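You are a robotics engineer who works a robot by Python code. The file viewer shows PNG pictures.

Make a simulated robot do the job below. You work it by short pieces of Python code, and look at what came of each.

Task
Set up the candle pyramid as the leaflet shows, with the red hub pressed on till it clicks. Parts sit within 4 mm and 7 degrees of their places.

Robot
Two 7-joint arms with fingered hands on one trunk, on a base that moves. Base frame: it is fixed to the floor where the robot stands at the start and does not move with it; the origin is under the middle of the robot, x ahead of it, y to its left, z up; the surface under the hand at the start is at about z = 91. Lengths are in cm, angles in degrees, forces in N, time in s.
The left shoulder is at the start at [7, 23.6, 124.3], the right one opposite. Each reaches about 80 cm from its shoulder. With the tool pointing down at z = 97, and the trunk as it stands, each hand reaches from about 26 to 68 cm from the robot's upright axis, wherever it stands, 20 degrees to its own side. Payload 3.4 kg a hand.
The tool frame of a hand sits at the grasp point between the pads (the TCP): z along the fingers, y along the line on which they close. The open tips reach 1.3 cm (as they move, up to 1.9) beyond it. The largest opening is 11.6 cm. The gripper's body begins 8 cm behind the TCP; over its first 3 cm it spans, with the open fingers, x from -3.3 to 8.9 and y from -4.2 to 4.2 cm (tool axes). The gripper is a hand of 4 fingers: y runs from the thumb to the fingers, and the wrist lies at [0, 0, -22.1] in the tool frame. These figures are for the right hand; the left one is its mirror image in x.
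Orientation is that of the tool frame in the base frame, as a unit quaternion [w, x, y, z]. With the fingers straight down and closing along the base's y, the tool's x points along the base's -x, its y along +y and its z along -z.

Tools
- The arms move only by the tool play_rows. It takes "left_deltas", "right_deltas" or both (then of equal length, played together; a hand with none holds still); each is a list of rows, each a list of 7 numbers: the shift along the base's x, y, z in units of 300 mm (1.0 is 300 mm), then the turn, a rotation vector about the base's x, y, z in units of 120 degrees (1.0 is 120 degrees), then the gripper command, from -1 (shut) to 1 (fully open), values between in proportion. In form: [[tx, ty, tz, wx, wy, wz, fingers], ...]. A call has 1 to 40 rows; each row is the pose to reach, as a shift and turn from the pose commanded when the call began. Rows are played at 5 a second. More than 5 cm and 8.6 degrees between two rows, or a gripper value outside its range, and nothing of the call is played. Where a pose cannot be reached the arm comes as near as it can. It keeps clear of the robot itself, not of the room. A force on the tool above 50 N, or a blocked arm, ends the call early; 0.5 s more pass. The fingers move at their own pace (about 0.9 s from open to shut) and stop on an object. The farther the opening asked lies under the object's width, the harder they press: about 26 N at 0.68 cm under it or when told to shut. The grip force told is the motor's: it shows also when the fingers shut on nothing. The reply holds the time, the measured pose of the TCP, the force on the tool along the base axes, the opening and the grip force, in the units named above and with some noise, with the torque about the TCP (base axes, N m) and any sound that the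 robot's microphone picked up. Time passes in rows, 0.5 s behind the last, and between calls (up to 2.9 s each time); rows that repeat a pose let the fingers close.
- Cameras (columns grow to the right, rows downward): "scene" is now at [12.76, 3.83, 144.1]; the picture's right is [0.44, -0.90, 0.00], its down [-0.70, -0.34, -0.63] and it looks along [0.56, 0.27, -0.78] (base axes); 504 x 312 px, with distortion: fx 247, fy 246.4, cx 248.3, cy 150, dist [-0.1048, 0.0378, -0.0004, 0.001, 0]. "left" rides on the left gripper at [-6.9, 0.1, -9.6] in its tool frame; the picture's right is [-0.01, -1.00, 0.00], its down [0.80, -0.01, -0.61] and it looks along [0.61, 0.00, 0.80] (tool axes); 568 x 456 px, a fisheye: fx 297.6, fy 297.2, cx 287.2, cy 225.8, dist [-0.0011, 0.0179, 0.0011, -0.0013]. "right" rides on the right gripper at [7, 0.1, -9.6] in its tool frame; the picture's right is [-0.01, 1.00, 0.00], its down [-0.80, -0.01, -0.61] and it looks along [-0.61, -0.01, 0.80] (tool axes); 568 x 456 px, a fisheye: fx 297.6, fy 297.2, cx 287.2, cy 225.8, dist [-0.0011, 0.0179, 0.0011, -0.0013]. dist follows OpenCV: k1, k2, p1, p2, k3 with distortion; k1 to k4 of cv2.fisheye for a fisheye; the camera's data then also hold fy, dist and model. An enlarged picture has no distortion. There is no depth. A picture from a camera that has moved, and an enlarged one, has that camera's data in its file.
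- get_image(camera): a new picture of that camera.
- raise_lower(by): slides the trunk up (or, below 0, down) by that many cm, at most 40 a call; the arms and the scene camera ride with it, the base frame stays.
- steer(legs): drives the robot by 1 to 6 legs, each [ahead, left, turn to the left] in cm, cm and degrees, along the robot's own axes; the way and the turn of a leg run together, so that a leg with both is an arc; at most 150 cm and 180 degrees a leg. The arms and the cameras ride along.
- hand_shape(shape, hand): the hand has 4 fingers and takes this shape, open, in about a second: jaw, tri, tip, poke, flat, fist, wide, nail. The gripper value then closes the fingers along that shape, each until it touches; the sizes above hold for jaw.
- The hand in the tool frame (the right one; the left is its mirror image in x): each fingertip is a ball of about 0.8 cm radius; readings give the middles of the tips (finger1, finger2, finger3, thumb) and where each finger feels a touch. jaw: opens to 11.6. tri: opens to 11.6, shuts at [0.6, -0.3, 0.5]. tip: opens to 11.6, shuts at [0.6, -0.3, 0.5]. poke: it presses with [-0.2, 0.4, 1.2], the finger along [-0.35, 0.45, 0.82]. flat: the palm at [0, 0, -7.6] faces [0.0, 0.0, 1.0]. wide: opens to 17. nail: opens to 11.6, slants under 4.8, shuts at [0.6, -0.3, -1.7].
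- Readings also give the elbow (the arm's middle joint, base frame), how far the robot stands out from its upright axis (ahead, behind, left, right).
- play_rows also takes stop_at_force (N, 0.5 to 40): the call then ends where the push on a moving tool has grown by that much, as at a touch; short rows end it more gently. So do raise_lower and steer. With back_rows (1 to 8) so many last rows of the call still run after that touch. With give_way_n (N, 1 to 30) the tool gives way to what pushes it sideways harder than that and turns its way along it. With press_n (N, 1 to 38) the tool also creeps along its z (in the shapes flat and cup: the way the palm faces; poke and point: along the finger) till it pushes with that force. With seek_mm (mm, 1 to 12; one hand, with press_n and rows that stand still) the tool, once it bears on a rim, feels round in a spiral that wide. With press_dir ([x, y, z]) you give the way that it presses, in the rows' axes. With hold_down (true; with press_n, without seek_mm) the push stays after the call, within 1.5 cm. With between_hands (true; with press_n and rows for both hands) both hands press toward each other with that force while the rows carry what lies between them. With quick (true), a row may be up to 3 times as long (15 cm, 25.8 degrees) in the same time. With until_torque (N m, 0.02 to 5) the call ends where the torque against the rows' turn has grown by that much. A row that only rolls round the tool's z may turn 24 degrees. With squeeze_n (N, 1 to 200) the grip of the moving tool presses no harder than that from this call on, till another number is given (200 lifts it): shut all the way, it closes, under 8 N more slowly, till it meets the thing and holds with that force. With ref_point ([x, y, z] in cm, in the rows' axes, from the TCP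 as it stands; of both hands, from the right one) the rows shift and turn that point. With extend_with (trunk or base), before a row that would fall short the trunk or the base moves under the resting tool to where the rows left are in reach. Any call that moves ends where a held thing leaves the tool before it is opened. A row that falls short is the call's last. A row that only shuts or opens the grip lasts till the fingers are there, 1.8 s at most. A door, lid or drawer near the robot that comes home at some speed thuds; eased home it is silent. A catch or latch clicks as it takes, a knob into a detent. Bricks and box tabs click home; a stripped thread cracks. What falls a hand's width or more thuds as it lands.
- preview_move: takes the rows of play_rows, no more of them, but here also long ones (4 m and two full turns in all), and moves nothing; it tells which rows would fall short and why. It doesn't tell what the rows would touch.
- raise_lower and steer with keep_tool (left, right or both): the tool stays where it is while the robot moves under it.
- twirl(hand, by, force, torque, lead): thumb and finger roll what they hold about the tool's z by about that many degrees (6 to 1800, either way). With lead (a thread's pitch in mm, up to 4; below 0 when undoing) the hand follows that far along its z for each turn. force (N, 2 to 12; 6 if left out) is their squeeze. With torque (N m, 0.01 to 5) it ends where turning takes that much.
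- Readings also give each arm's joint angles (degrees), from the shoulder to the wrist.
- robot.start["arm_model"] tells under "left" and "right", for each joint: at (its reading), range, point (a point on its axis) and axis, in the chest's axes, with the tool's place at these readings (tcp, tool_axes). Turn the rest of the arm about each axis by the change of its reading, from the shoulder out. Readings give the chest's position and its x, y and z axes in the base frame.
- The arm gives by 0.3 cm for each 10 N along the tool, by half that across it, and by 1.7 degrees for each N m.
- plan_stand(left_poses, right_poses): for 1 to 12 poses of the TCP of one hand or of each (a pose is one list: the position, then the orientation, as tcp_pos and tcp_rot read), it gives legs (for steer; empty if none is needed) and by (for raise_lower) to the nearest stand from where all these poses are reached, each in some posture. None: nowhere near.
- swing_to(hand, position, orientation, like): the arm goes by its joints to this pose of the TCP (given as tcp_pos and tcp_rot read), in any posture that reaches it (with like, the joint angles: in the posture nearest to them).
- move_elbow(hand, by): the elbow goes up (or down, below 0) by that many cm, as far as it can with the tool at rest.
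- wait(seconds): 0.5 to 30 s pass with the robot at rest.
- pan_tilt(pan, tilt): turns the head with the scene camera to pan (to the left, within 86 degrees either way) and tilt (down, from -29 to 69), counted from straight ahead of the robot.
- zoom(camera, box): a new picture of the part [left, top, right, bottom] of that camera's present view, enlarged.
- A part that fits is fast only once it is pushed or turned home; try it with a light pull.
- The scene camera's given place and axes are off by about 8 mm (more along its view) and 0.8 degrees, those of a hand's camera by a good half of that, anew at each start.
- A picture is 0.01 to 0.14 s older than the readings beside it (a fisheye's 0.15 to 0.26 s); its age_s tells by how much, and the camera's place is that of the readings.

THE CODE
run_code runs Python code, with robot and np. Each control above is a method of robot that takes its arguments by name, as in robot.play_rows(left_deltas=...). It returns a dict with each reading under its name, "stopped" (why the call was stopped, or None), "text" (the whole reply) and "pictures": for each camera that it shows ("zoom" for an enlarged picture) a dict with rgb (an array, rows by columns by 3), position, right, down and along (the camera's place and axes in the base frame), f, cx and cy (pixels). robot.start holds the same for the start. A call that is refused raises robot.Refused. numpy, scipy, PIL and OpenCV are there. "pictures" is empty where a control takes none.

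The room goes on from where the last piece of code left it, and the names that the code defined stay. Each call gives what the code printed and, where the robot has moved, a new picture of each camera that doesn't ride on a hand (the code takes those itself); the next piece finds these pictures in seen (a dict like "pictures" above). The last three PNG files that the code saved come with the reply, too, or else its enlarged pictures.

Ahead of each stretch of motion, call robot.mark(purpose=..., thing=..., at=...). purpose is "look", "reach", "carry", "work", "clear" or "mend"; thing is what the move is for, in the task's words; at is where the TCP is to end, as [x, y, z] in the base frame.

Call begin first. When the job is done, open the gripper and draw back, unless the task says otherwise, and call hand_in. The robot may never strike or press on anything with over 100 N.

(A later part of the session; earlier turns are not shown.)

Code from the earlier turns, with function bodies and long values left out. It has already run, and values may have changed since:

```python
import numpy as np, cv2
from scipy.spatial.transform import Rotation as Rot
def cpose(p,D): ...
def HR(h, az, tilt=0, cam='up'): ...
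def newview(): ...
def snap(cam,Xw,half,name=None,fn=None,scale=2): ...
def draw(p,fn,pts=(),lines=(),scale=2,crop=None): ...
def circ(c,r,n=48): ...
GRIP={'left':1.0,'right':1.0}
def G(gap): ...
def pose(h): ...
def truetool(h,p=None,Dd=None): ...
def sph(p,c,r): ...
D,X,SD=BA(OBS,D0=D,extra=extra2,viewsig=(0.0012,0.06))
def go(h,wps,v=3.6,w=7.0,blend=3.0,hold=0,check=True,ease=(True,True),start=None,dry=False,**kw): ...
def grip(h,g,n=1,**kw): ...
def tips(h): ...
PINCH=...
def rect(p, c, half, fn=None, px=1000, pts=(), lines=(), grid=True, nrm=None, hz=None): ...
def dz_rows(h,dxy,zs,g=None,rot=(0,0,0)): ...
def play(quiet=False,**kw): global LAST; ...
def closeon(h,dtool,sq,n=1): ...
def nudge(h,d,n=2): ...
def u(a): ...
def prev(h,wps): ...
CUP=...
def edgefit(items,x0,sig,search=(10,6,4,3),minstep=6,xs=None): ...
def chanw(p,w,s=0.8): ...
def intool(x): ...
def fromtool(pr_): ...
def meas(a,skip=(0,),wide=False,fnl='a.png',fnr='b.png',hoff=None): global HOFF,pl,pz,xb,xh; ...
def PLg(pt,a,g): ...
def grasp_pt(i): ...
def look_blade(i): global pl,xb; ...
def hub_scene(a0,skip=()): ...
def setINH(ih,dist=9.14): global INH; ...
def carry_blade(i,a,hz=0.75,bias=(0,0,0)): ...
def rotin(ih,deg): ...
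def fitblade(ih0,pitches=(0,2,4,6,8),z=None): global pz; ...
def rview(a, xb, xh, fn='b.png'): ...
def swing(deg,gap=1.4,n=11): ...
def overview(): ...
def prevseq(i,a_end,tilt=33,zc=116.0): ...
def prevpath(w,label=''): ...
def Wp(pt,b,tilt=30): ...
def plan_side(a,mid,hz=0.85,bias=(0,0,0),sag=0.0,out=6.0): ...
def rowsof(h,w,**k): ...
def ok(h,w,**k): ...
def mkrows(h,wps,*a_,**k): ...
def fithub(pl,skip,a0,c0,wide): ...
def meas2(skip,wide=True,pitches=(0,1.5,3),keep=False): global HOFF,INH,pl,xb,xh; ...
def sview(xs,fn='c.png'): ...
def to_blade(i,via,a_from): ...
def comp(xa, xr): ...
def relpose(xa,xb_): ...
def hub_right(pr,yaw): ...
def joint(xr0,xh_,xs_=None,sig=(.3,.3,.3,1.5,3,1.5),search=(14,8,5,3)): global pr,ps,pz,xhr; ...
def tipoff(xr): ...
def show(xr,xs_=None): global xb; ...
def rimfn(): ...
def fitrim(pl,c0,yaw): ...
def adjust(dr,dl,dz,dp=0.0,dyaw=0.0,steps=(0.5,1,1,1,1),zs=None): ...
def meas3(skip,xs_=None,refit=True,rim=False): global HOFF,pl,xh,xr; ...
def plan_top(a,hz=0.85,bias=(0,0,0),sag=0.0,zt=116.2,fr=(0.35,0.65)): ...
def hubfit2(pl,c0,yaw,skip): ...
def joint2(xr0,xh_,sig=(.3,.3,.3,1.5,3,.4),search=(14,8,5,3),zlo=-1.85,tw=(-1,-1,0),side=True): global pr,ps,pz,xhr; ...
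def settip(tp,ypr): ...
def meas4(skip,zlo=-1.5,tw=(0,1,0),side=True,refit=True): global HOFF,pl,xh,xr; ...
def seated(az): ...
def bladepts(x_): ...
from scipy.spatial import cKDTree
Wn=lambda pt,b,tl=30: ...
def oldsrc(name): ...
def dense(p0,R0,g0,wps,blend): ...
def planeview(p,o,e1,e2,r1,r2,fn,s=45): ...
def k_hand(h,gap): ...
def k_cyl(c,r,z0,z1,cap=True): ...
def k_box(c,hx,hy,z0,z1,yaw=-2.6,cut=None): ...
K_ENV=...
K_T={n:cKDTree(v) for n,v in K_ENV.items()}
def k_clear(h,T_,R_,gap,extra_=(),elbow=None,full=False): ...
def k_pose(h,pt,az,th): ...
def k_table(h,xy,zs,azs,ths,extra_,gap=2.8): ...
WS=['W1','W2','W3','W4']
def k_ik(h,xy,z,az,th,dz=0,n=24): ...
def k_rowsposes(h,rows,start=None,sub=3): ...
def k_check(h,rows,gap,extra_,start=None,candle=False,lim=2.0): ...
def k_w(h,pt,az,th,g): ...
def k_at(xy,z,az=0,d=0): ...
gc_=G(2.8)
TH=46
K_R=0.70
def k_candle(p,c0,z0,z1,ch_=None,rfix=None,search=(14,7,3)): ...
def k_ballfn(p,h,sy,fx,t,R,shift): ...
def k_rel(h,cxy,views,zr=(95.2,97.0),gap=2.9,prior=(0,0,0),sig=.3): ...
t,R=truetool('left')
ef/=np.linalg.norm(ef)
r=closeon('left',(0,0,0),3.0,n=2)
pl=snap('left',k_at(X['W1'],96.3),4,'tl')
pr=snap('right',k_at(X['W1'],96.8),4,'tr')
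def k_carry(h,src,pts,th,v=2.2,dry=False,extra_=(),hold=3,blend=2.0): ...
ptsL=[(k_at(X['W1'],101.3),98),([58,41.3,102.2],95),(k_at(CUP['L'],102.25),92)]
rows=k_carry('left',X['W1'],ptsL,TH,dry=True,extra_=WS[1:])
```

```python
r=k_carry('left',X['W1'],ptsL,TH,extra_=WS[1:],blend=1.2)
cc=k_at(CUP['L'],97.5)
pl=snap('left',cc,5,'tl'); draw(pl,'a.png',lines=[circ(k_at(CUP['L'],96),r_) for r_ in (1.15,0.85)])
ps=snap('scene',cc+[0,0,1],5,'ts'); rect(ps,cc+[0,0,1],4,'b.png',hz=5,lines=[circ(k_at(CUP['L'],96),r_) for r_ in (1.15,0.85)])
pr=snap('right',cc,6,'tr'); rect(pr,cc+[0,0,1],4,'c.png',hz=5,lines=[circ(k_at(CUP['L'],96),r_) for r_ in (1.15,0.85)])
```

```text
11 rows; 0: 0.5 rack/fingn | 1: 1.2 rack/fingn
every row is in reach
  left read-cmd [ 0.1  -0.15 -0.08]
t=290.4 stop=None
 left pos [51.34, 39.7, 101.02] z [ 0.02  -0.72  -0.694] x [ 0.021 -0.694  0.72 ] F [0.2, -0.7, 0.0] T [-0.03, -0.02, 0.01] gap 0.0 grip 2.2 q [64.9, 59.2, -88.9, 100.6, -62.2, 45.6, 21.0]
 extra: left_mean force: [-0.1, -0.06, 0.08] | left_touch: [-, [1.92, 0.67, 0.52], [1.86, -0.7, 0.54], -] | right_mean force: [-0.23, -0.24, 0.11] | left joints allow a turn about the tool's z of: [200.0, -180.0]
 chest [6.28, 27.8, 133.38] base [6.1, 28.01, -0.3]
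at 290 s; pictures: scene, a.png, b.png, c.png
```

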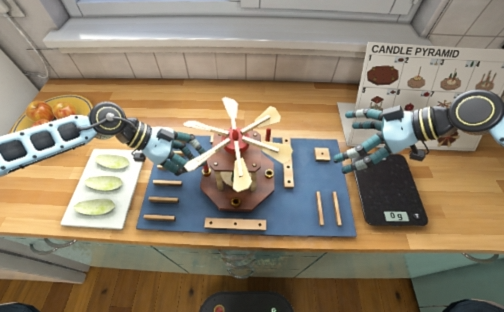

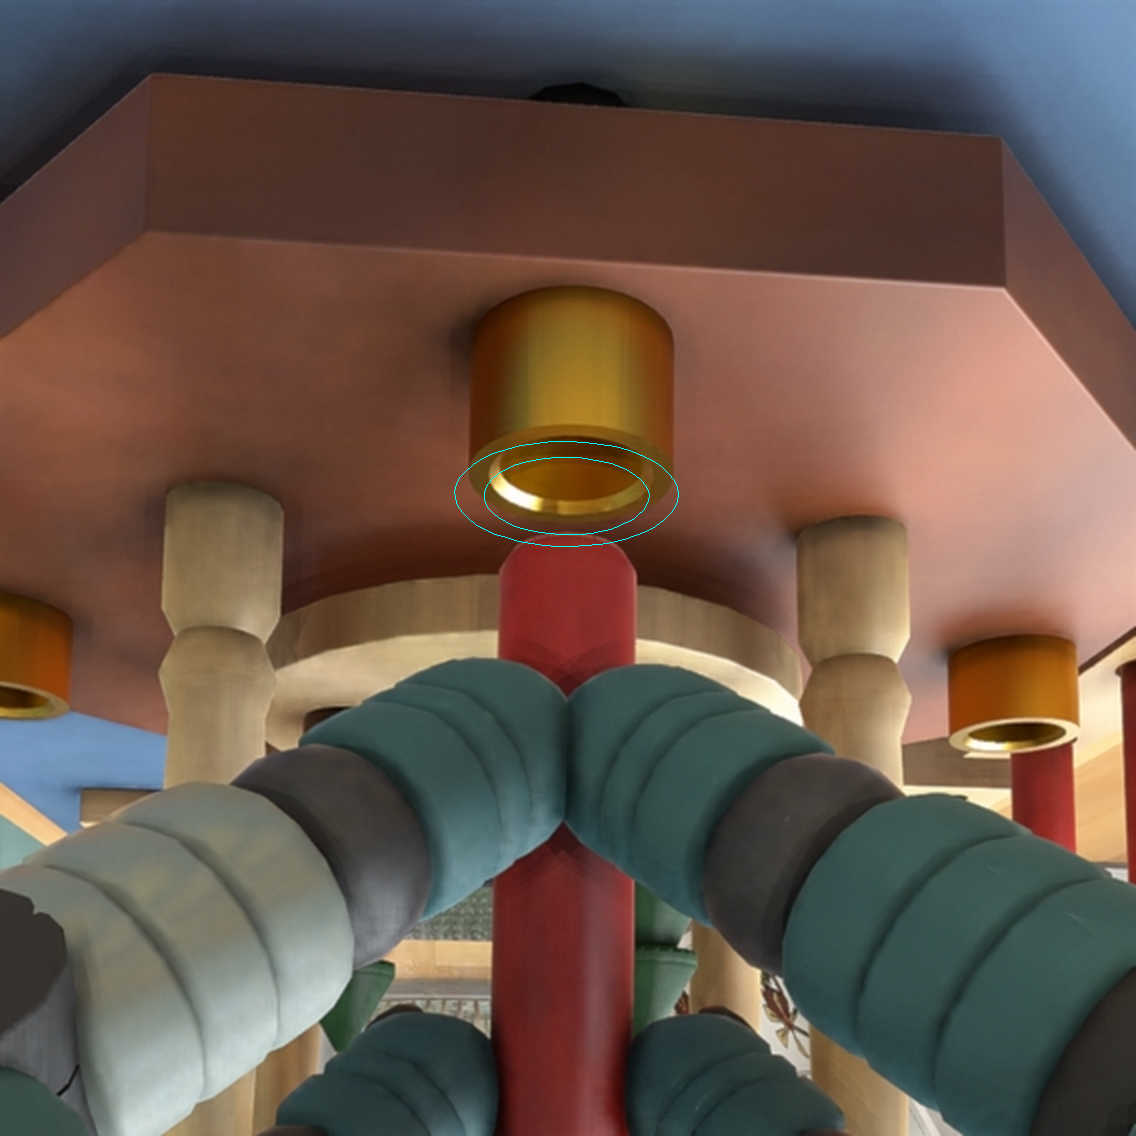

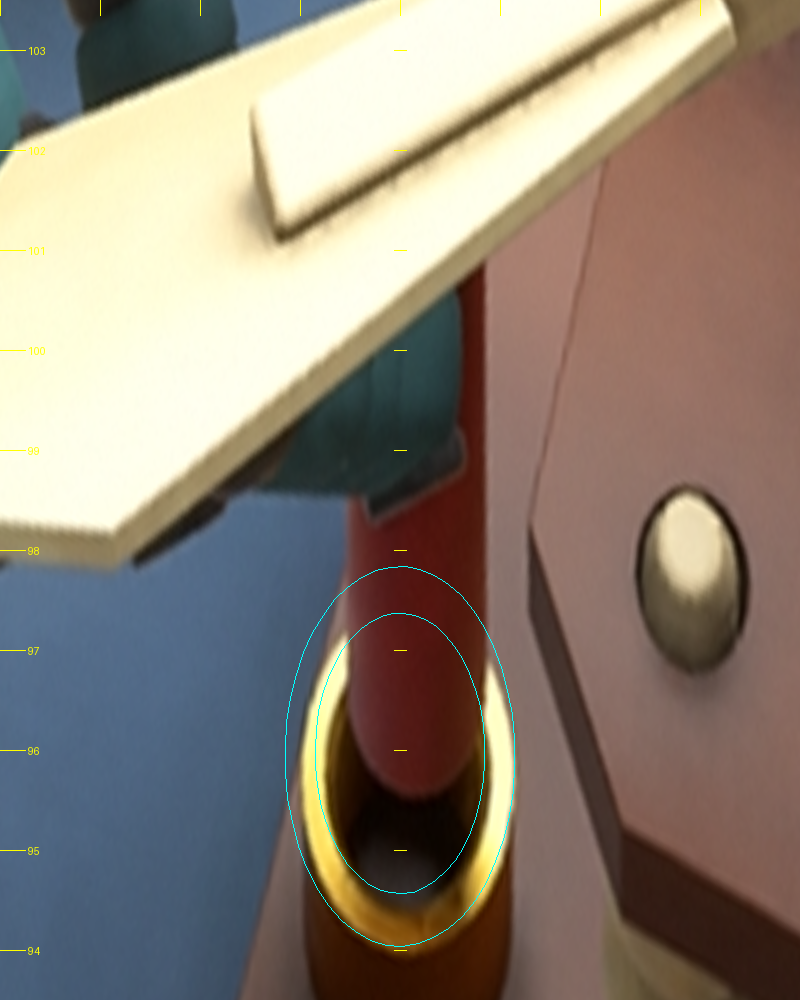

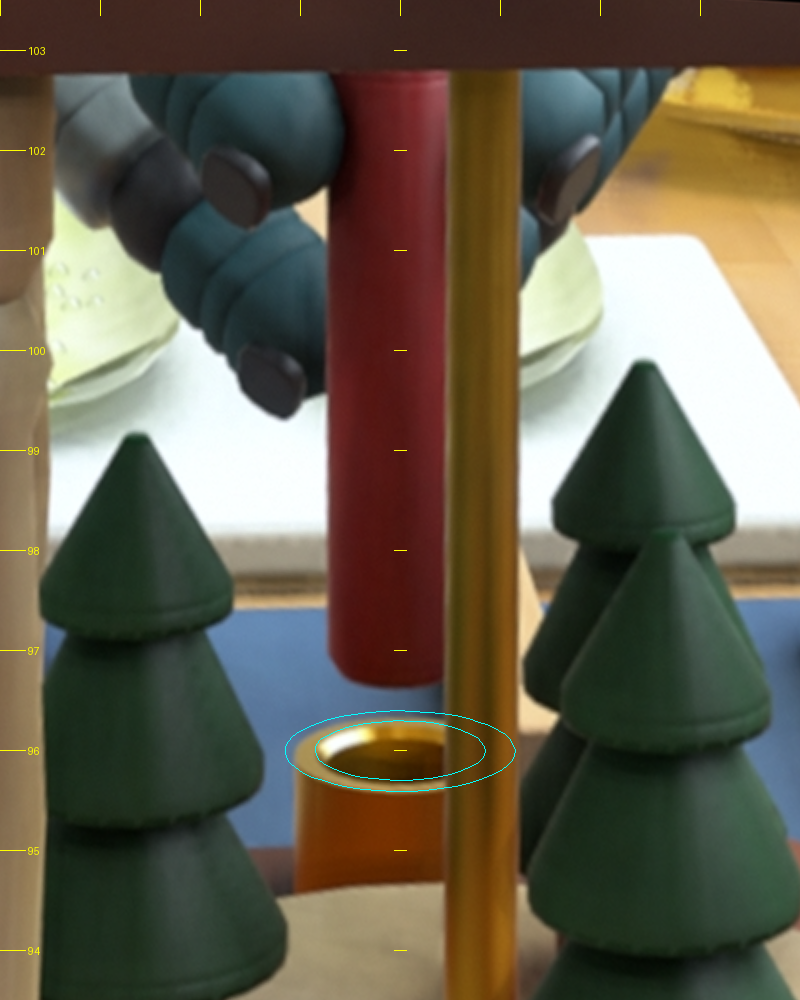

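```python
r=play(left_deltas=dz_rows('left',(0.04,0.08),(-.35,-.8,-1.3,-1.8,-2.3,-2.3)))
cc=k_at(CUP['L'],97.5)
pl=snap('left',cc,5,'tl'); draw(pl,'a.png')
ps=snap('scene',cc+[0,0,1],5,'ts'); rect(ps,cc+[0,0,1],4,'b.png',hz=5)
pr=snap('right',cc,6,'tr'); rect(pr,cc+[0,0,1],4,'c.png',hz=5)
```

```text
left read-cmd [0.07 0.07 0.09]
t=291.7 stop=None
 left pos [51.35, 40.0, 98.89] z [ 0.02  -0.72  -0.694] x [ 0.021 -0.694  0.72 ] F [0.1, -0.3, 1.0] T [0.0, -0.05, 0.01] gap 0.0 grip 2.7 q [62.3, 57.6, -89.0, 97.6, -61.6, 44.4, 17.7]
 extra: left_touch: [-, [1.88, 0.66, 0.5], [1.89, -0.7, 0.52], -] | left joints allow a turn about the tool's z of: [190.0, -190.0]
 chest [6.29, 27.79, 133.39] base [6.1, 28.01, -0.3]
at 292 s; pictures: scene, a.png, b.png, c.png
```

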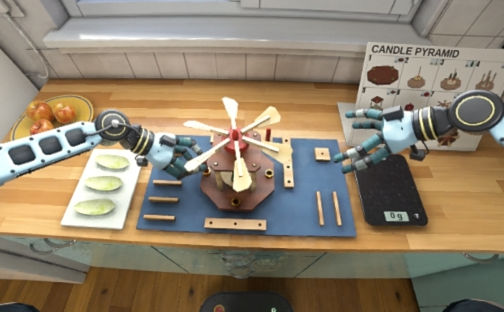

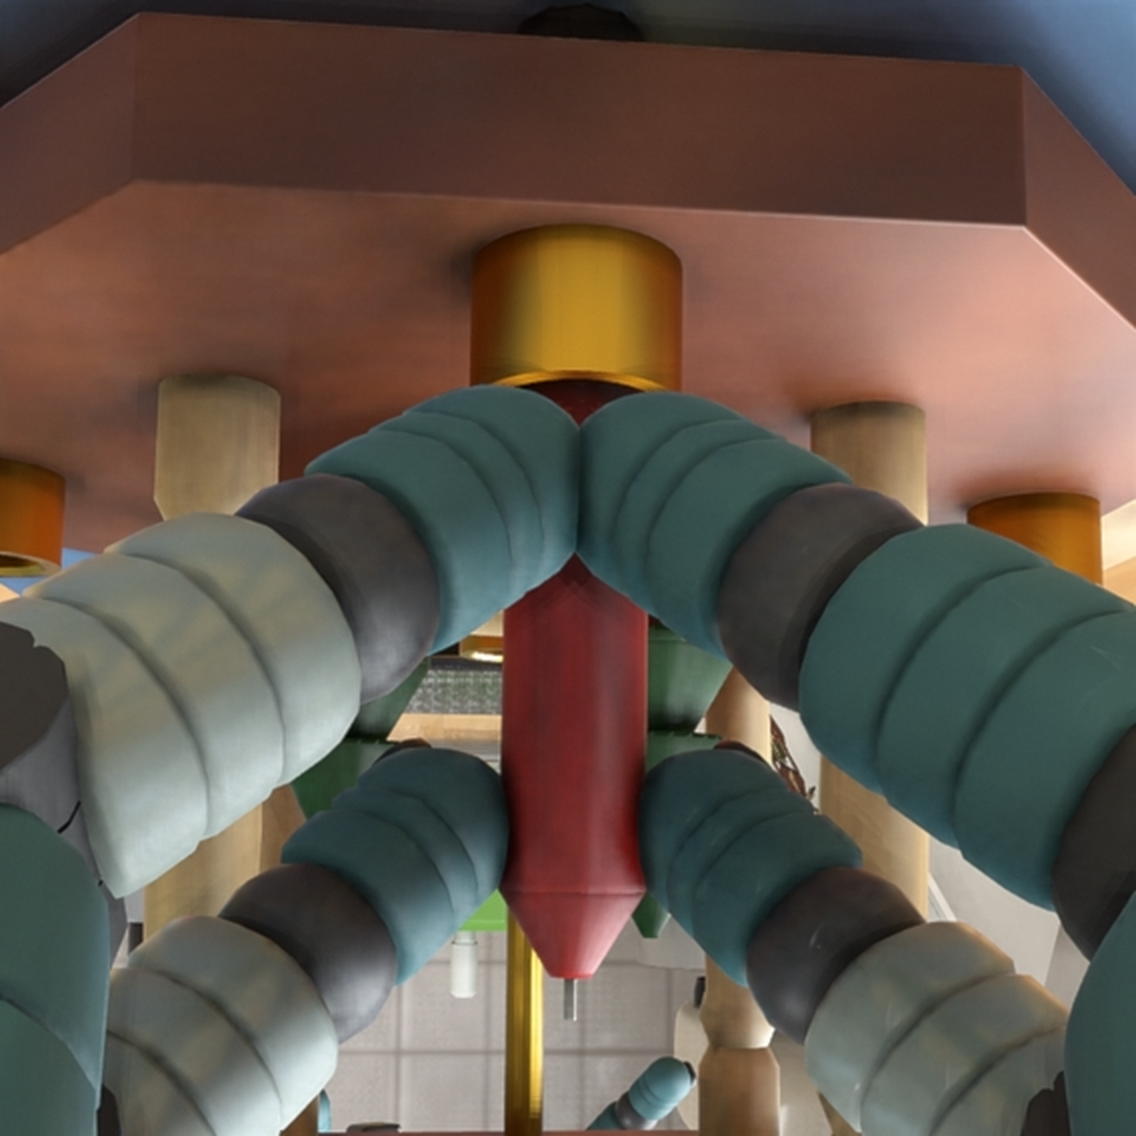

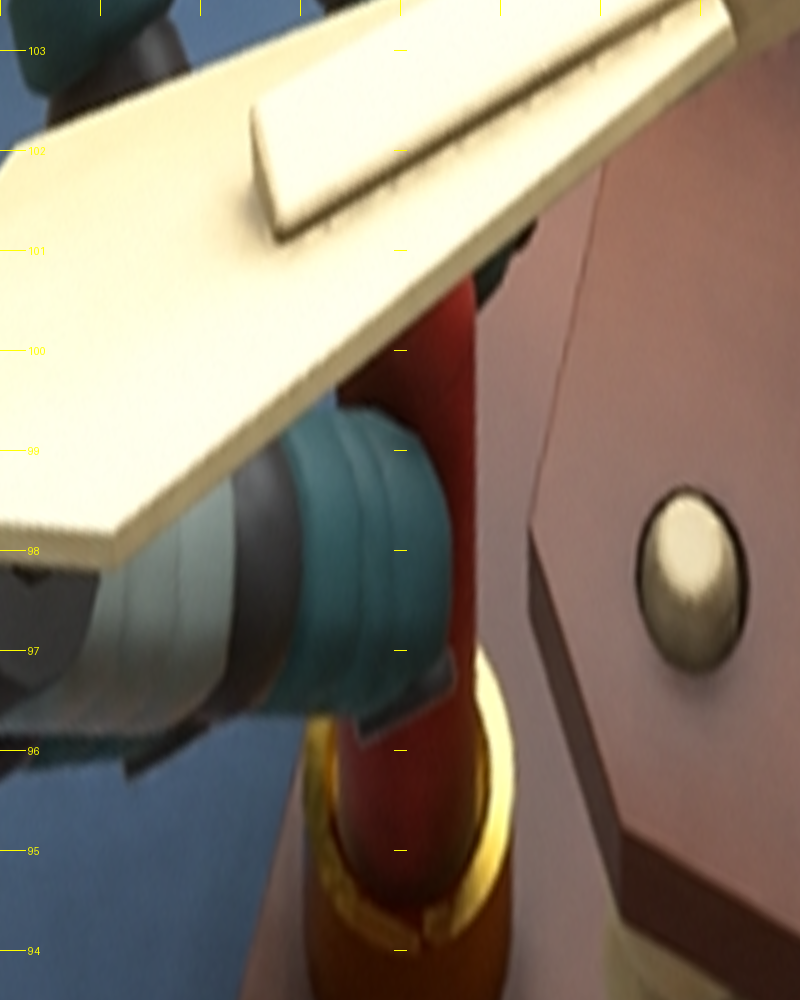

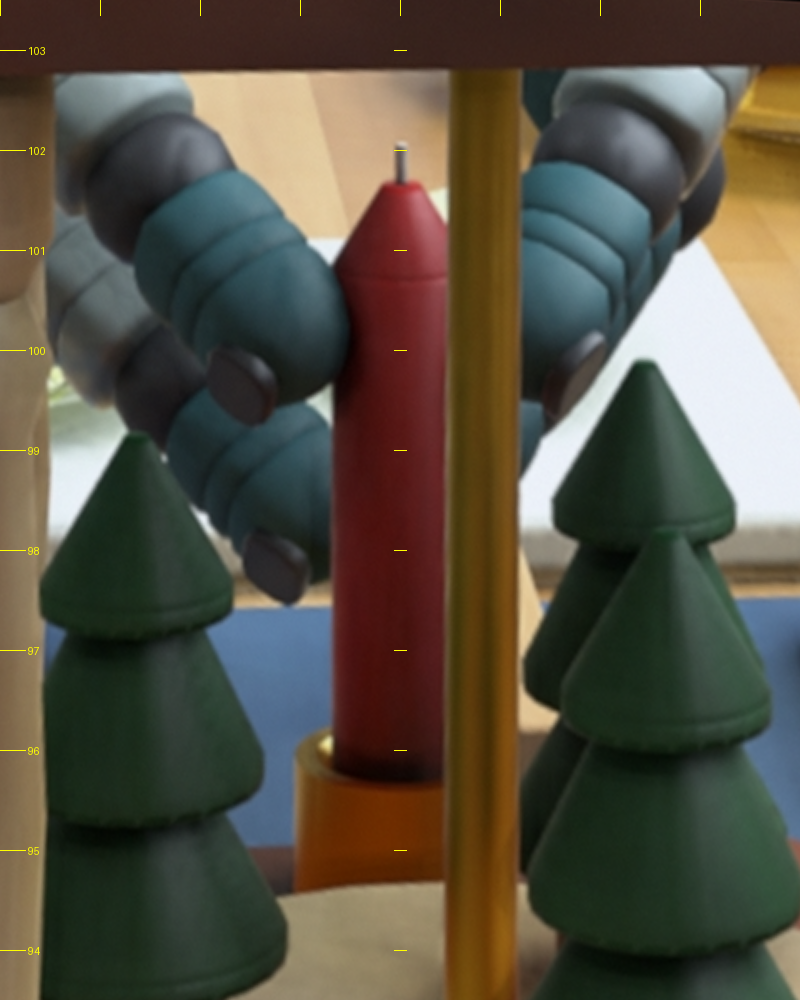

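```python
K_ENV['rack']=k_box((X['W1']+X['W4'])/2,1.2,9.4,92,93.6); K_T['rack']=cKDTree(K_ENV['rack'])
print('N right'); k_table('right',CUP['N'],(100.0,102.0),range(-140,-119,5),(48,52,56),[],gap=2.5)
print('F left'); k_table('left',CUP['F'],(100.1,102.1),range(45,66,5),(48,50,52),['cL'],gap=2.5)
THR=53
wr=[k_w('right',k_at(X['W4'],99,-118,5.5),-118,THR,gc_),k_w('right',k_at(X['W4'],97.5),-118,THR,gc_)]
rows=mkrows('right',wr,v=3.0,w=8.0,blend=2.5,g0=1); k_check('right',rows,3,WS[1:]); print(robot.preview_move(right_deltas=rows)['text'])
st_=k_pose('right',k_at(X['W4'],97.5),-118,THR)
ptsN=[(k_at(X['W4'],101.2),-118),([56,18.3,102],-118),([46,19.5,102],-123),(k_at(CUP['N'],102,-115,4.5),-128),(k_at(CUP['N'],102),-128)]
wc=[k_w('right',pt,az,THR,-1) for pt,az in ptsN]
rows2=mkrows('right',wc,v=2.5,w=7.0,blend=2.0,start=st_,g0=-1); k_check('right',rows2,1.2,WS[1:3],start=st_,lim=3)
r_=prev('right',[w_[:2] for w_ in wr+wc]+[k_pose('right',k_at(CUP['N'],100),-128,THR),k_pose('right',k_at(CUP['N'],100.5,-128,4),-128,THR)])
```

```text
N right
-140 48: 0.1 wheel/block | 52: 0.9 wheel/block | 56: 1.1 cups/fingn
-135 48: 0.2 wheel/block | 52: 0.9 wheel/block | 56: 1.1 cups/fingn
-130 48: 0.4 wheel/block | 52: 0.8 roof/fingf | 56: 1.1 col/fingf
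-125 48: 0.2 roof/fingf | 52: 0.5 roof/fingf | 56: 0.7 col/fingf
-120 48: 0.0 roof/fingf | 52: 0.2 col/fingf | 56: 0.3 col/fingf
F left
45 48: 0.2 wheel/block | 50: 0.6 wheel/block | 52: 0.9 wheel/block
50 48: 0.4 wheel/block | 50: 0.6 roof/fingf | 52: 0.7 roof/fingf
55 48: 0.2 roof/fingf | 50: 0.3 roof/fingf | 52: 0.4 roof/fingf
60 48: -0.1 roof/fingf | 50: 0.1 roof/fingf | 52: 0.2 roof/fingf
65 48: -0.3 roof/fingf | 50: -0.3 col/fingf | 52: -0.2 col/fingf
11 rows; 7: 1.7 colrack/fingn | 8: 1.3 colrack/fingn | 9: 0.8 W4/tipf | 10: 0.7 W4/tipf
every row is in reach
right fingertips at the last pose, as now bent (base frame): [[56.4, 22.2, 94.5], [57.5, 24.3, 97.4], [69.2, 18.1, 97.4], [68.1, 16.1, 94.5]]
16 rows; 0: 0.7 rack/fingn | 1: 1.4 rack/fingn | 2: 2.9 rack/fingn | 11: 2.5 col/tipf | 12: 2.4 col/tipf | 13: 2.1 col/fingf | 14: 1.1 roof/fingf | 15: 0.8 roof/fingf
every row is in reach
right fingertips at the last pose, as now bent (base frame): [[33.8, 29.4, 97.5], [35.2, 31.2, 100.4], [45.6, 23.1, 100.4], [44.2, 21.3, 97.5]]
at 292 s; pictures: scene
```

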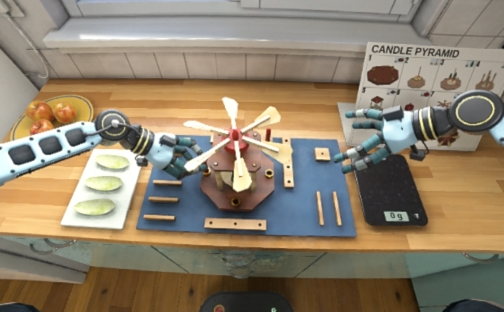

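```python
p0,R0=pose('left'); gs_=G(2.6)
wl=[(p0+4.0*u(92)+[0,0,0.3],R0,gs_),k_w('left',[60,45,101],85,49,gs_),k_w('left',k_at(X['W2'],100.5,80,8),80,50,gs_)]
rows=mkrows('left',wl,v=3.0,blend=2.5,g0=gs_); k_check('left',rows,2.6,['W2','W3','W4','cL'],lim=2.5)
robot.mark(purpose="clear", thing="candle", at=wl[-1][0].round(1).tolist())
grip('left',gs_,n=1)
pr=snap('right',cc,6,'tr'); rect(pr,cc+[0,0,1],4,'c.png',hz=5)
r=go('left',wl,v=3.0,blend=2.5)
wr=[k_w('right',k_at(X['W4'],99,-118,5.5),-118,THR,gc_),k_w('right',k_at(X['W4'],97.65),-118,THR,gc_)]
robot.mark(purpose="reach", thing="candle", at=wr[-1][0].round(1).tolist())
LAST=robot.hand_shape(shape='jaw',hand='right'); newview(); GRIP['right']=1.0
r=go('right',wr,v=3.0,w=8.0,blend=2.5,hold=3)
t,R=truetool('right'); print('candle in tool',(R.T@(k_at(X['W4'],97.6)-t)).round(2),r['right_fingertips'],r['right_elbow'])
pr=snap('right',k_at(X['W4'],96.8),3.4,'tr'); ps=snap('scene',k_at(X['W4'],96.8),4,'ts'); pl=snap('left',k_at(X['W4'],96.8),4,'tl')
draw(pr,'a.png',lines=[sph(pr,c,0.8) for c in tips('right')]); draw(ps,'b.png',lines=[sph(ps,c,0.8) for c in tips('right')])
```

```text
10 rows; 0: 0.5 cL/tipf | 1: 0.8 cL/tipf | 2: 2.0 cL/tipf
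  left read-cmd [0.05 0.06 0.07]
t=292.6 stop=None
 left pos [51.33, 39.99, 98.87] z [ 0.021 -0.718 -0.695] x [ 0.022 -0.695  0.719] F [0.5, -0.8, -0.3] T [-0.02, 0.02, -0.02] gap 2.66 grip 0.0 q [62.3, 57.6, -89.0, 97.6, -61.7, 44.4, 17.8]
 extra: left_mean force: [-0.07, -0.06, 0.53] | right_mean force: [0.35, -0.23, 0.0] | left joints allow a turn about the tool's z of: [190.0, -190.0]
 chest [6.28, 27.8, 133.38] base [6.1, 28.01, -0.3]
PREVIEW: left hand would fall short: row 9, 10 (row 9: the arm is stretched; short by 0.8 cm and 0.0 degrees; the last pose is in reach with the trunk moved by -5.0 cm; with extend_with the robot looks for a place from which the rows are in reach)
left fingertips at the last pose, as now bent (base frame): [[63.6, 42.2, 97.5], [63.1, 39.8, 100.5], [67.2, 39.0, 100.4], [67.7, 41.4, 97.6]]
Traceback (most recent call last):
  File "code198", line 7, in <module>
    r=go('left',wl,v=3.0,blend=2.5)
RuntimeError: preview
at 293 s; pictures: scene, c.png
```

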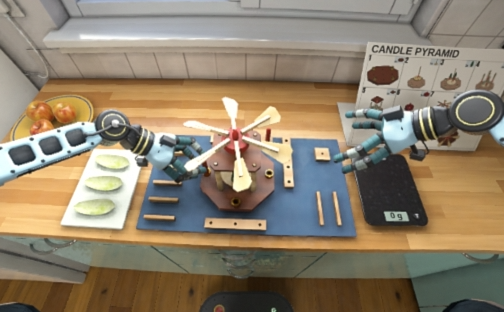

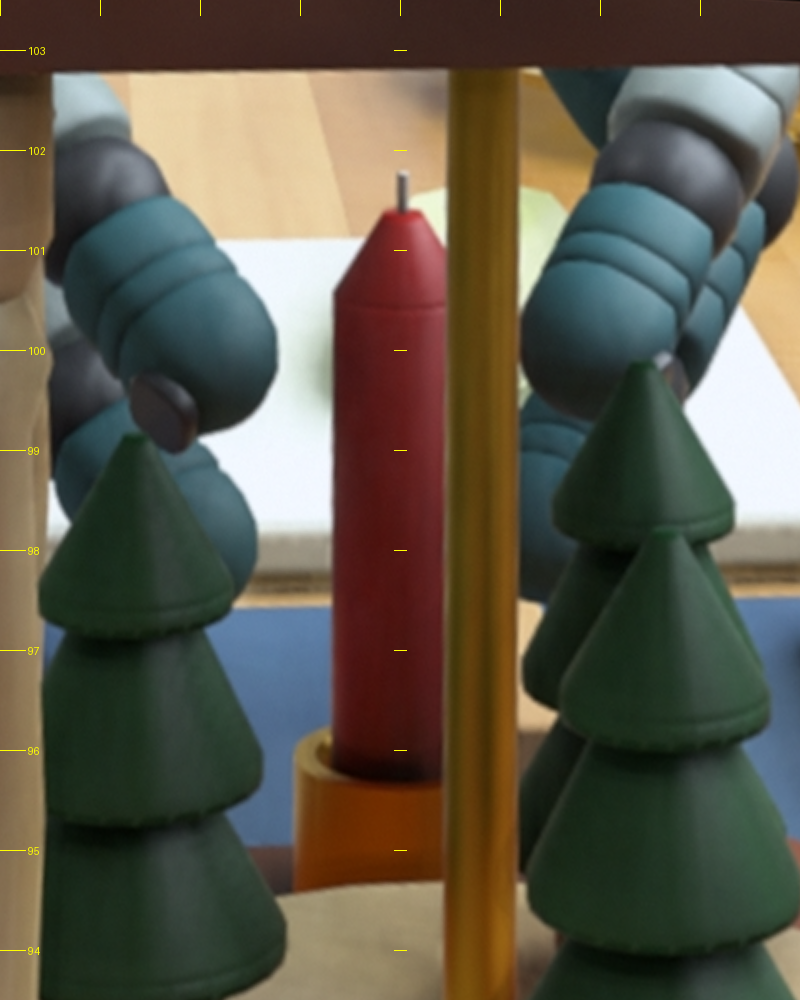

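```python
wl=[(p0+4.0*u(92)+[0,0,0.3],R0,gs_),k_w('left',[58,44.5,101],90,48,gs_),k_w('left',[62.5,42,101],88,50,gs_)]
rows=mkrows('left',wl,v=3.0,blend=2.5,g0=gs_); k_check('left',rows,2.6,['W2','W3','W4','cL'],lim=2.5)
robot.mark(purpose="clear", thing="candle", at=wl[-1][0].round(1).tolist())
r=go('left',wl,v=3.0,blend=2.5)
wr=[k_w('right',k_at(X['W4'],99,-118,5.5),-118,THR,gc_),k_w('right',k_at(X['W4'],97.65),-118,THR,gc_)]
robot.mark(purpose="reach", thing="candle", at=wr[-1][0].round(1).tolist())
LAST=robot.hand_shape(shape='jaw',hand='right'); newview(); GRIP['right']=1.0
r=go('right',wr,v=3.0,w=8.0,blend=2.5,hold=3)
t,R=truetool('right'); print('candle in tool',(R.T@(k_at(X['W4'],97.6)-t)).round(2),r['right_fingertips'],r['right_elbow'])
pr=snap('right',k_at(X['W4'],96.8),3.4,'tr'); ps=snap('scene',k_at(X['W4'],96.8),4,'ts'); pl=snap('left',k_at(X['W4'],96.8),4,'tl')
draw(pr,'a.png',lines=[sph(pr,c,0.8) for c in tips('right')]); draw(ps,'b.png',lines=[sph(ps,c,0.8) for c in tips('right')]); draw(pl,'c.png')
```

```text
8 rows; 0: 0.5 cL/tipf | 1: 0.8 cL/tipf | 2: 2.0 cL/tipf
  left read-cmd [-0.07  0.05  0.02]
t=294.7 stop=None
 left pos [62.45, 43.52, 99.86] z [-0.034 -0.768 -0.64 ] x [-0.019 -0.639  0.769] F [0.4, -0.3, -0.5] T [0.02, 0.0, 0.01] gap 2.7 grip 0.0 q [64.6, 37.0, -80.7, 52.9, -49.4, 68.7, -4.6]
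 extra: left joints allow a turn about the tool's z of: [170.0, -190.0]
 chest [6.36, 27.8, 133.42] base [6.1, 28.01, -0.3]
  right read-cmd [ 0.01 -0.06 -0.74]
t=298.4 stop=None
 right pos [62.63, 19.9, 96.38] z [ 0.376  0.705 -0.601] x [-0.284 -0.53  -0.799] F [-0.4, -0.1, -0.5] T [-0.02, -0.01, 0.02] gap 2.71 grip 0.1 q [58.7, 43.7, -88.0, 82.4, 113.4, -22.5, -143.9]
 extra: left_mean force: [-0.26, 0.65, 0.3] | right_mean force: [0.35, 0.19, 0.02] | right joints allow a turn about the tool's z of: [350.0, -30.0]
 chest [6.33, 27.95, 133.29] base [6.1, 28.01, -0.3]
candle in tool [-1.78  0.02  0.41] [[1.92, 2.15, 0.47], [-1.89, 2.23, 0.5], [-1.94, -2.25, 0.52], [1.88, -2.18, 0.48]] [31.67, -12.73, 122.26]
at 298 s; pictures: scene, a.png, b.png, c.png
```

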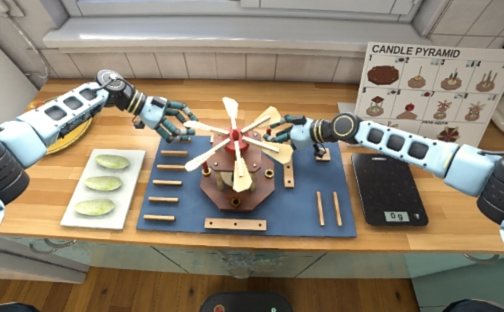

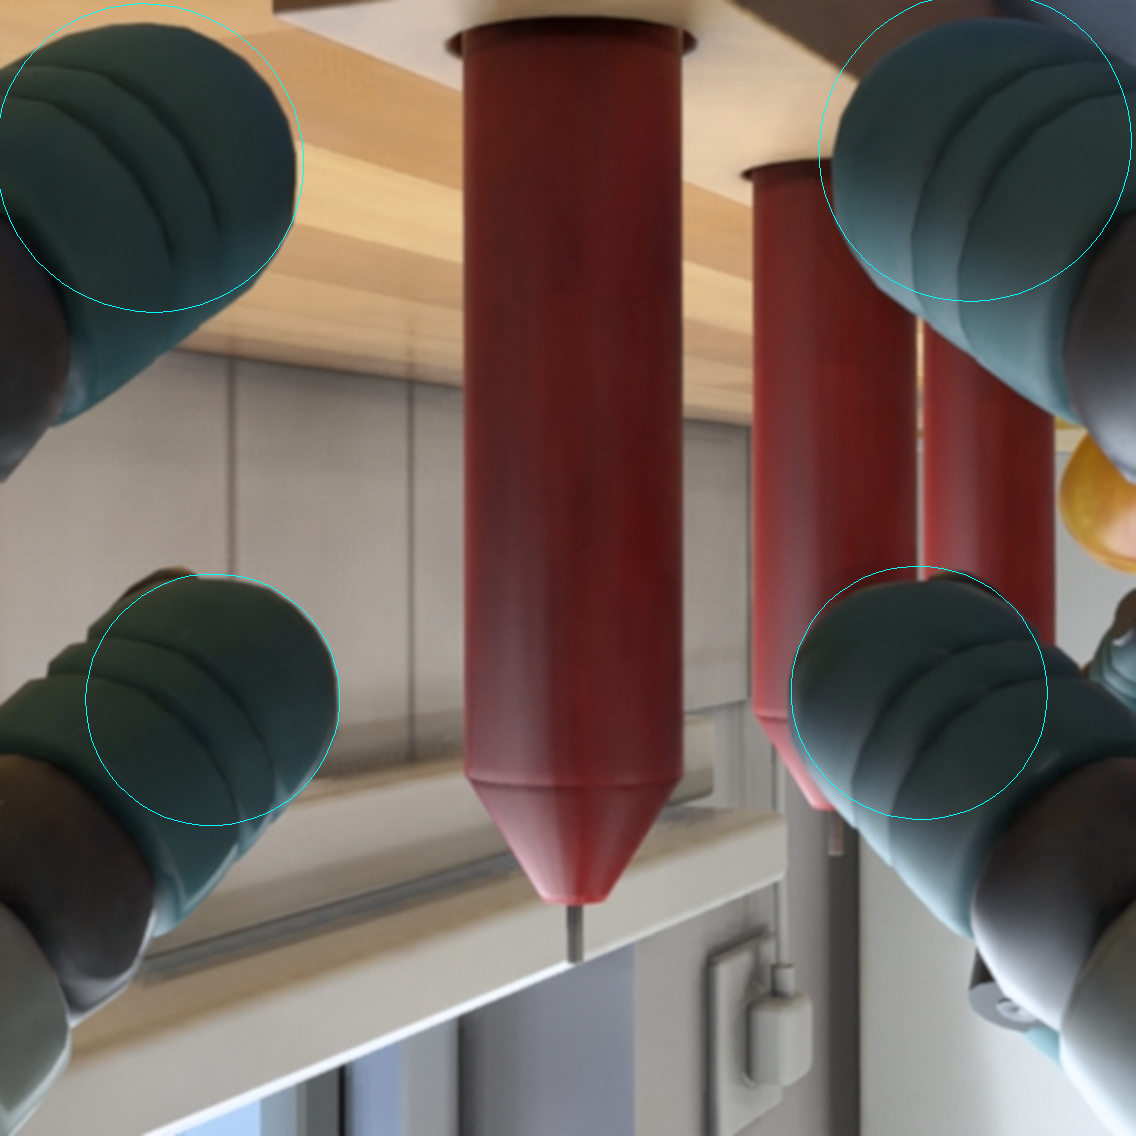

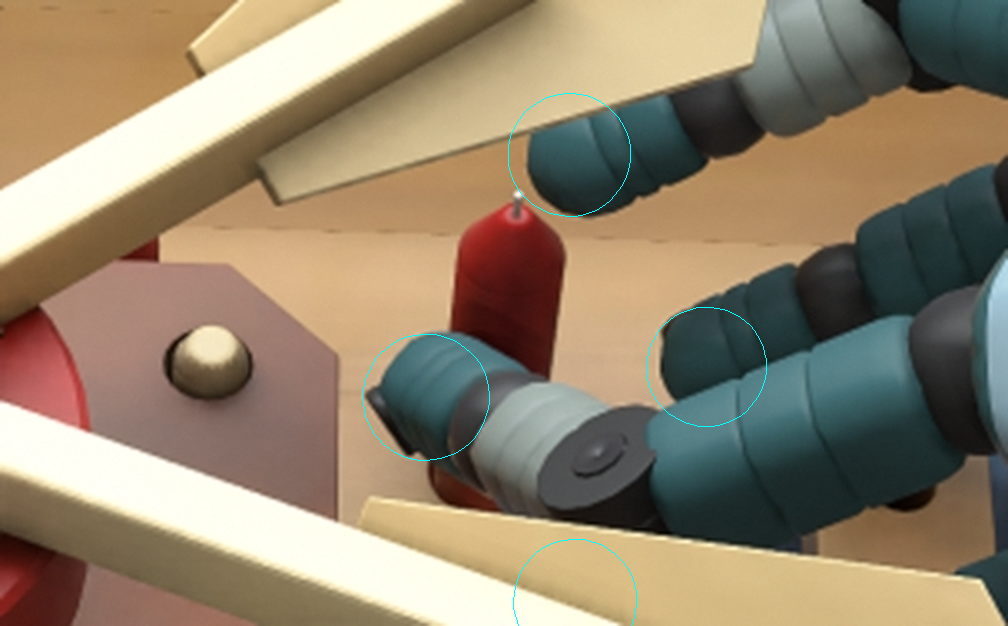

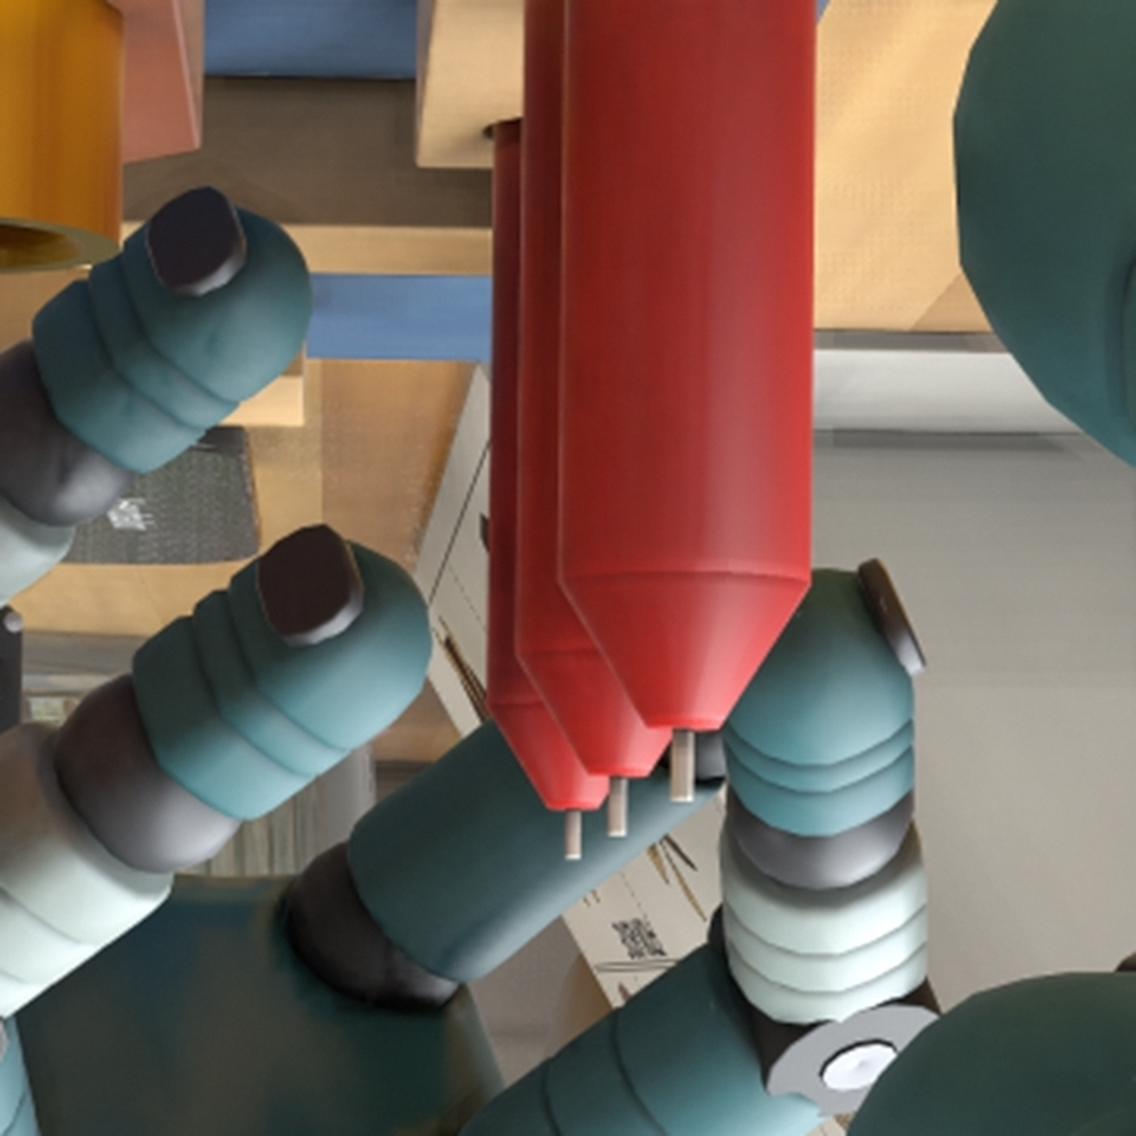

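```python
def k_rel(h,cxy,views,zrs=None,gap=2.9,prior=(0,0,0),sig=.3,zr=(95.2,97.0)):
    t,R=truetool(h); fx=PINCH[h,'f'][0]; items=[]; L_=[]; ef=R[:,2]*[1,1,0]; ef/=np.linalg.norm(ef)
    for k,p in enumerate(views):
        zr_=zr if zrs is None else zrs[k]
        x_,f_,e,L,i_=k_candle(p,cxy,*zr_,search=(20,10,5,3)); sh=(x_[0]+np.radians(x_[2])*(97.4-sum(zr_)/2))*f_
        print('candle: shift %.3f r %.3f tilt %.1f dist %.2f'%(x_[0],x_[1],x_[2],L),i_['inl'],i_['n'])
        if k==0: sh=sh+e*(L*K_R/x_[1]-L); print(' depth by width %.2f; nominal pinch at %.2f'%(L*K_R/x_[1],(t+R@np.array([fx,0,.47])-cpose(p,D)[1])@ef))
        fns=[k_ballfn(p,h,sy,fx,t,R,sh+R@np.array(prior)) for sy in (1,-1)]
        if k>0: fns=[(lambda f0:(lambda x:f0(x[:5]+np.array([0,0,x[5],0,0]))))(f0) for f0 in fns]
        items+=[(p,chanw(p,(-2,1,1)),fn) for fn in fns]; L_.append(fns)
    x_,i_=edgefit(items,[0,0,0,gap/2+.8,.8,0],[sig,sig,sig,.1,.02,.3],search=(20,10,4,2))
    pin=t+R@(np.array([fx,0,0.47])+prior)+x_[:3]; d=np.array([cxy[0],cxy[1],0])-pin*[1,1,0]
    print('tips fit',x_.round(3),'in tool',(R.T@x_[:3]+prior).round(3),i_['inl'],i_['n'],i_['sd'],'\n=> candle ahead %.3f, along tool y %.3f, pinch z %.2f'%(d@ef,d@R[:,1],pin[2]))
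    for p,fns,fn_ in zip(views,L_,('a.png','b.png','c.png')): draw(p,fn_,lines=[[A_,B_] for fn in fns for A_,B_ in zip(*fn(x_)[:2])])
    return d
d=k_rel('right',X['W4'],[pr,ps],zrs=[(95.2,97.0),(96.9,98.0)])
```

```text
candle: shift 0.047 r 0.688 tilt -0.2 dist 13.38 46 46
 depth by width 13.62; nominal pinch at 13.49
candle: shift -0.007 r 0.689 tilt -0.1 dist 44.79 28 28
tips fit [-0.047 -0.198  0.026  2.227  0.791  0.026] in tool [ 0.097 -0.052 -0.173] 122 136 [0.005, 0.007, 0.004, 0.008, 0.007, 0.01] 
=> candle ahead 0.080, along tool y 0.073, pinch z 97.68
at 298 s; pictures: a.png, b.png
```

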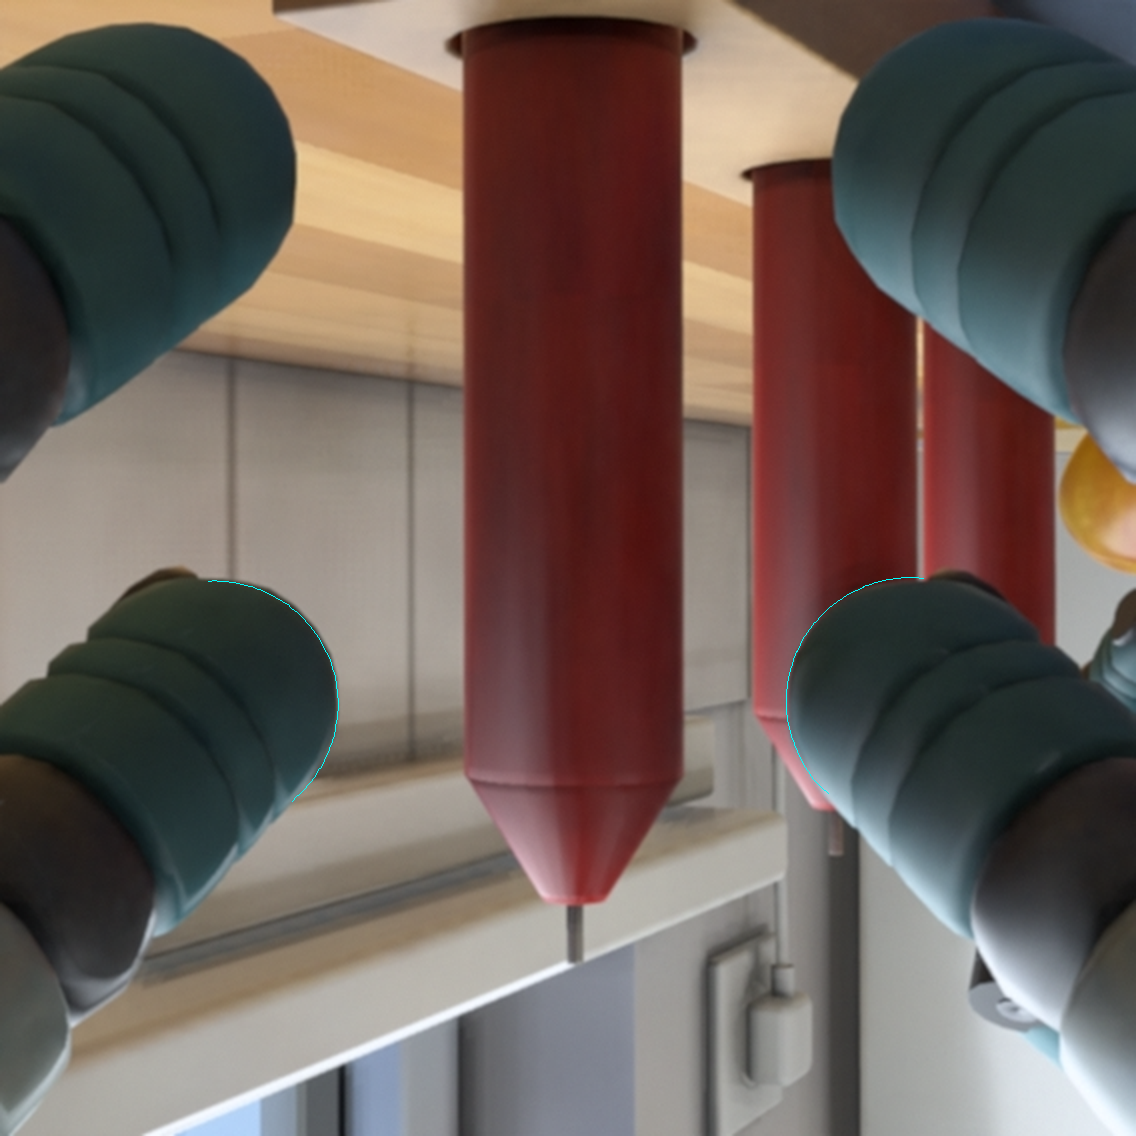

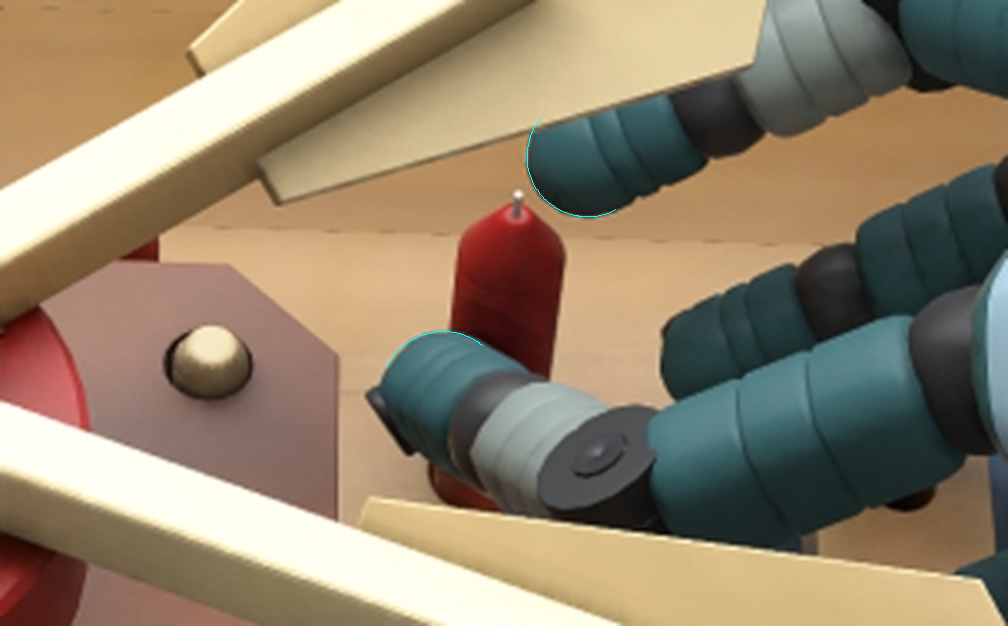

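```python
robot.mark(purpose="reach", thing="candle", at=np.round(pose('right')[0],1).tolist())
r=closeon('right',(0,0,0),3.0,n=2); print(r['right_touch'])
pr=snap('right',k_at(X['W4'],96.3),4,'tr'); x_,f_,e,L,i_=k_candle(pr,X['W4'],95.8,96.8); print(x_.round(3),L*K_R/x_[1],i_['inl'],i_['n']); draw(pr,'a.png')
ptsN=[(k_at(X['W4'],101.2),-118),([56,18.3,101.9],-118),([46,19.5,101.95],-125),(k_at(CUP['N'],101.95,-118,4.5),-132),(k_at(CUP['N'],101.95),-132)]
rows=k_carry('right',X['W4'],ptsN,THR,v=2.5,dry=True,extra_=['W2','W3'],blend=1.5); print(np.round(np.array(rows)*[30,30,30,120,120,120,1],1))
```

```text
right read-cmd [-0.   -0.05 -0.73]
t=300.2 stop=None
 right pos [62.62, 19.91, 96.39] z [ 0.376  0.705 -0.601] x [-0.284 -0.53  -0.799] F [0.0, 1.0, -0.6] T [-0.01, 0.02, 0.02] gap 0.04 grip 3.2 q [58.8, 43.7, -88.0, 82.4, 113.4, -22.5, -143.9]
 extra: left_mean force: [0.1, 0.21, -0.16] | right_mean force: [-0.01, -0.08, 0.03] | right_touch: [-, [-1.88, 0.92, 0.46], [-1.96, -0.51, 0.58], -] | right joints allow a turn about the tool's z of: [350.0, -30.0]
 chest [6.33, 27.96, 133.29] base [6.1, 28.01, -0.3]
[[1.93, 0.77, 0.44], [-1.9, 1.48, 0.44], [-1.88, -1.12, 0.52], [1.8, -0.46, 0.41]]
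[None, [-1.88, 0.92, 0.46], [-1.96, -0.51, 0.58], None]
[0.155 0.689 0.292] 13.592678533017821 26 26
17 rows; 0: 0.8 rack/fingn | 1: 1.5 rack/fingn | 14: 2.2 col/tipf | 15: 1.3 roof/fingf | 16: 1.0 roof/fingf
every row is in reach
[[  0.    0.    0.5   0.    0.    0.   -1. ]
 [  0.    0.    2.    0.    0.    0.   -1. ]
 [ -1.   -0.4   3.7   0.    0.    0.   -1. ]
 [ -3.2  -1.2   4.    0.    0.    0.   -1. ]
 [ -5.3  -2.1   4.2   0.    0.    0.   -1. ]
 [ -7.6  -2.7   4.3   0.    0.   -0.3  -1. ]
 [ -9.9  -2.6   4.4   0.    0.   -1.8  -1. ]
 [-12.2  -2.3   4.4   0.    0.   -3.3  -1. ]
 [-14.5  -2.    4.4   0.    0.   -4.9  -1. ]
 [-16.8  -1.6   4.4  -0.   -0.   -6.6  -1. ]
 [-18.6  -0.2   4.4   0.    0.   -8.4  -1. ]
 [-20.    1.7   4.4  -0.    0.  -10.3  -1. ]
 [-21.5   3.5   4.4   0.   -0.  -12.2  -1. ]
 [-22.5   5.5   4.4  -0.    0.  -13.8  -1. ]
 [-21.7   7.6   4.4   0.   -0.  -14.   -1. ]
 [-21.    8.9   4.4   0.   -0.  -14.   -1. ]
 [-20.8   9.3   4.4   0.   -0.  -14.   -1. ]]
at 300 s; pictures: scene, a.png
```

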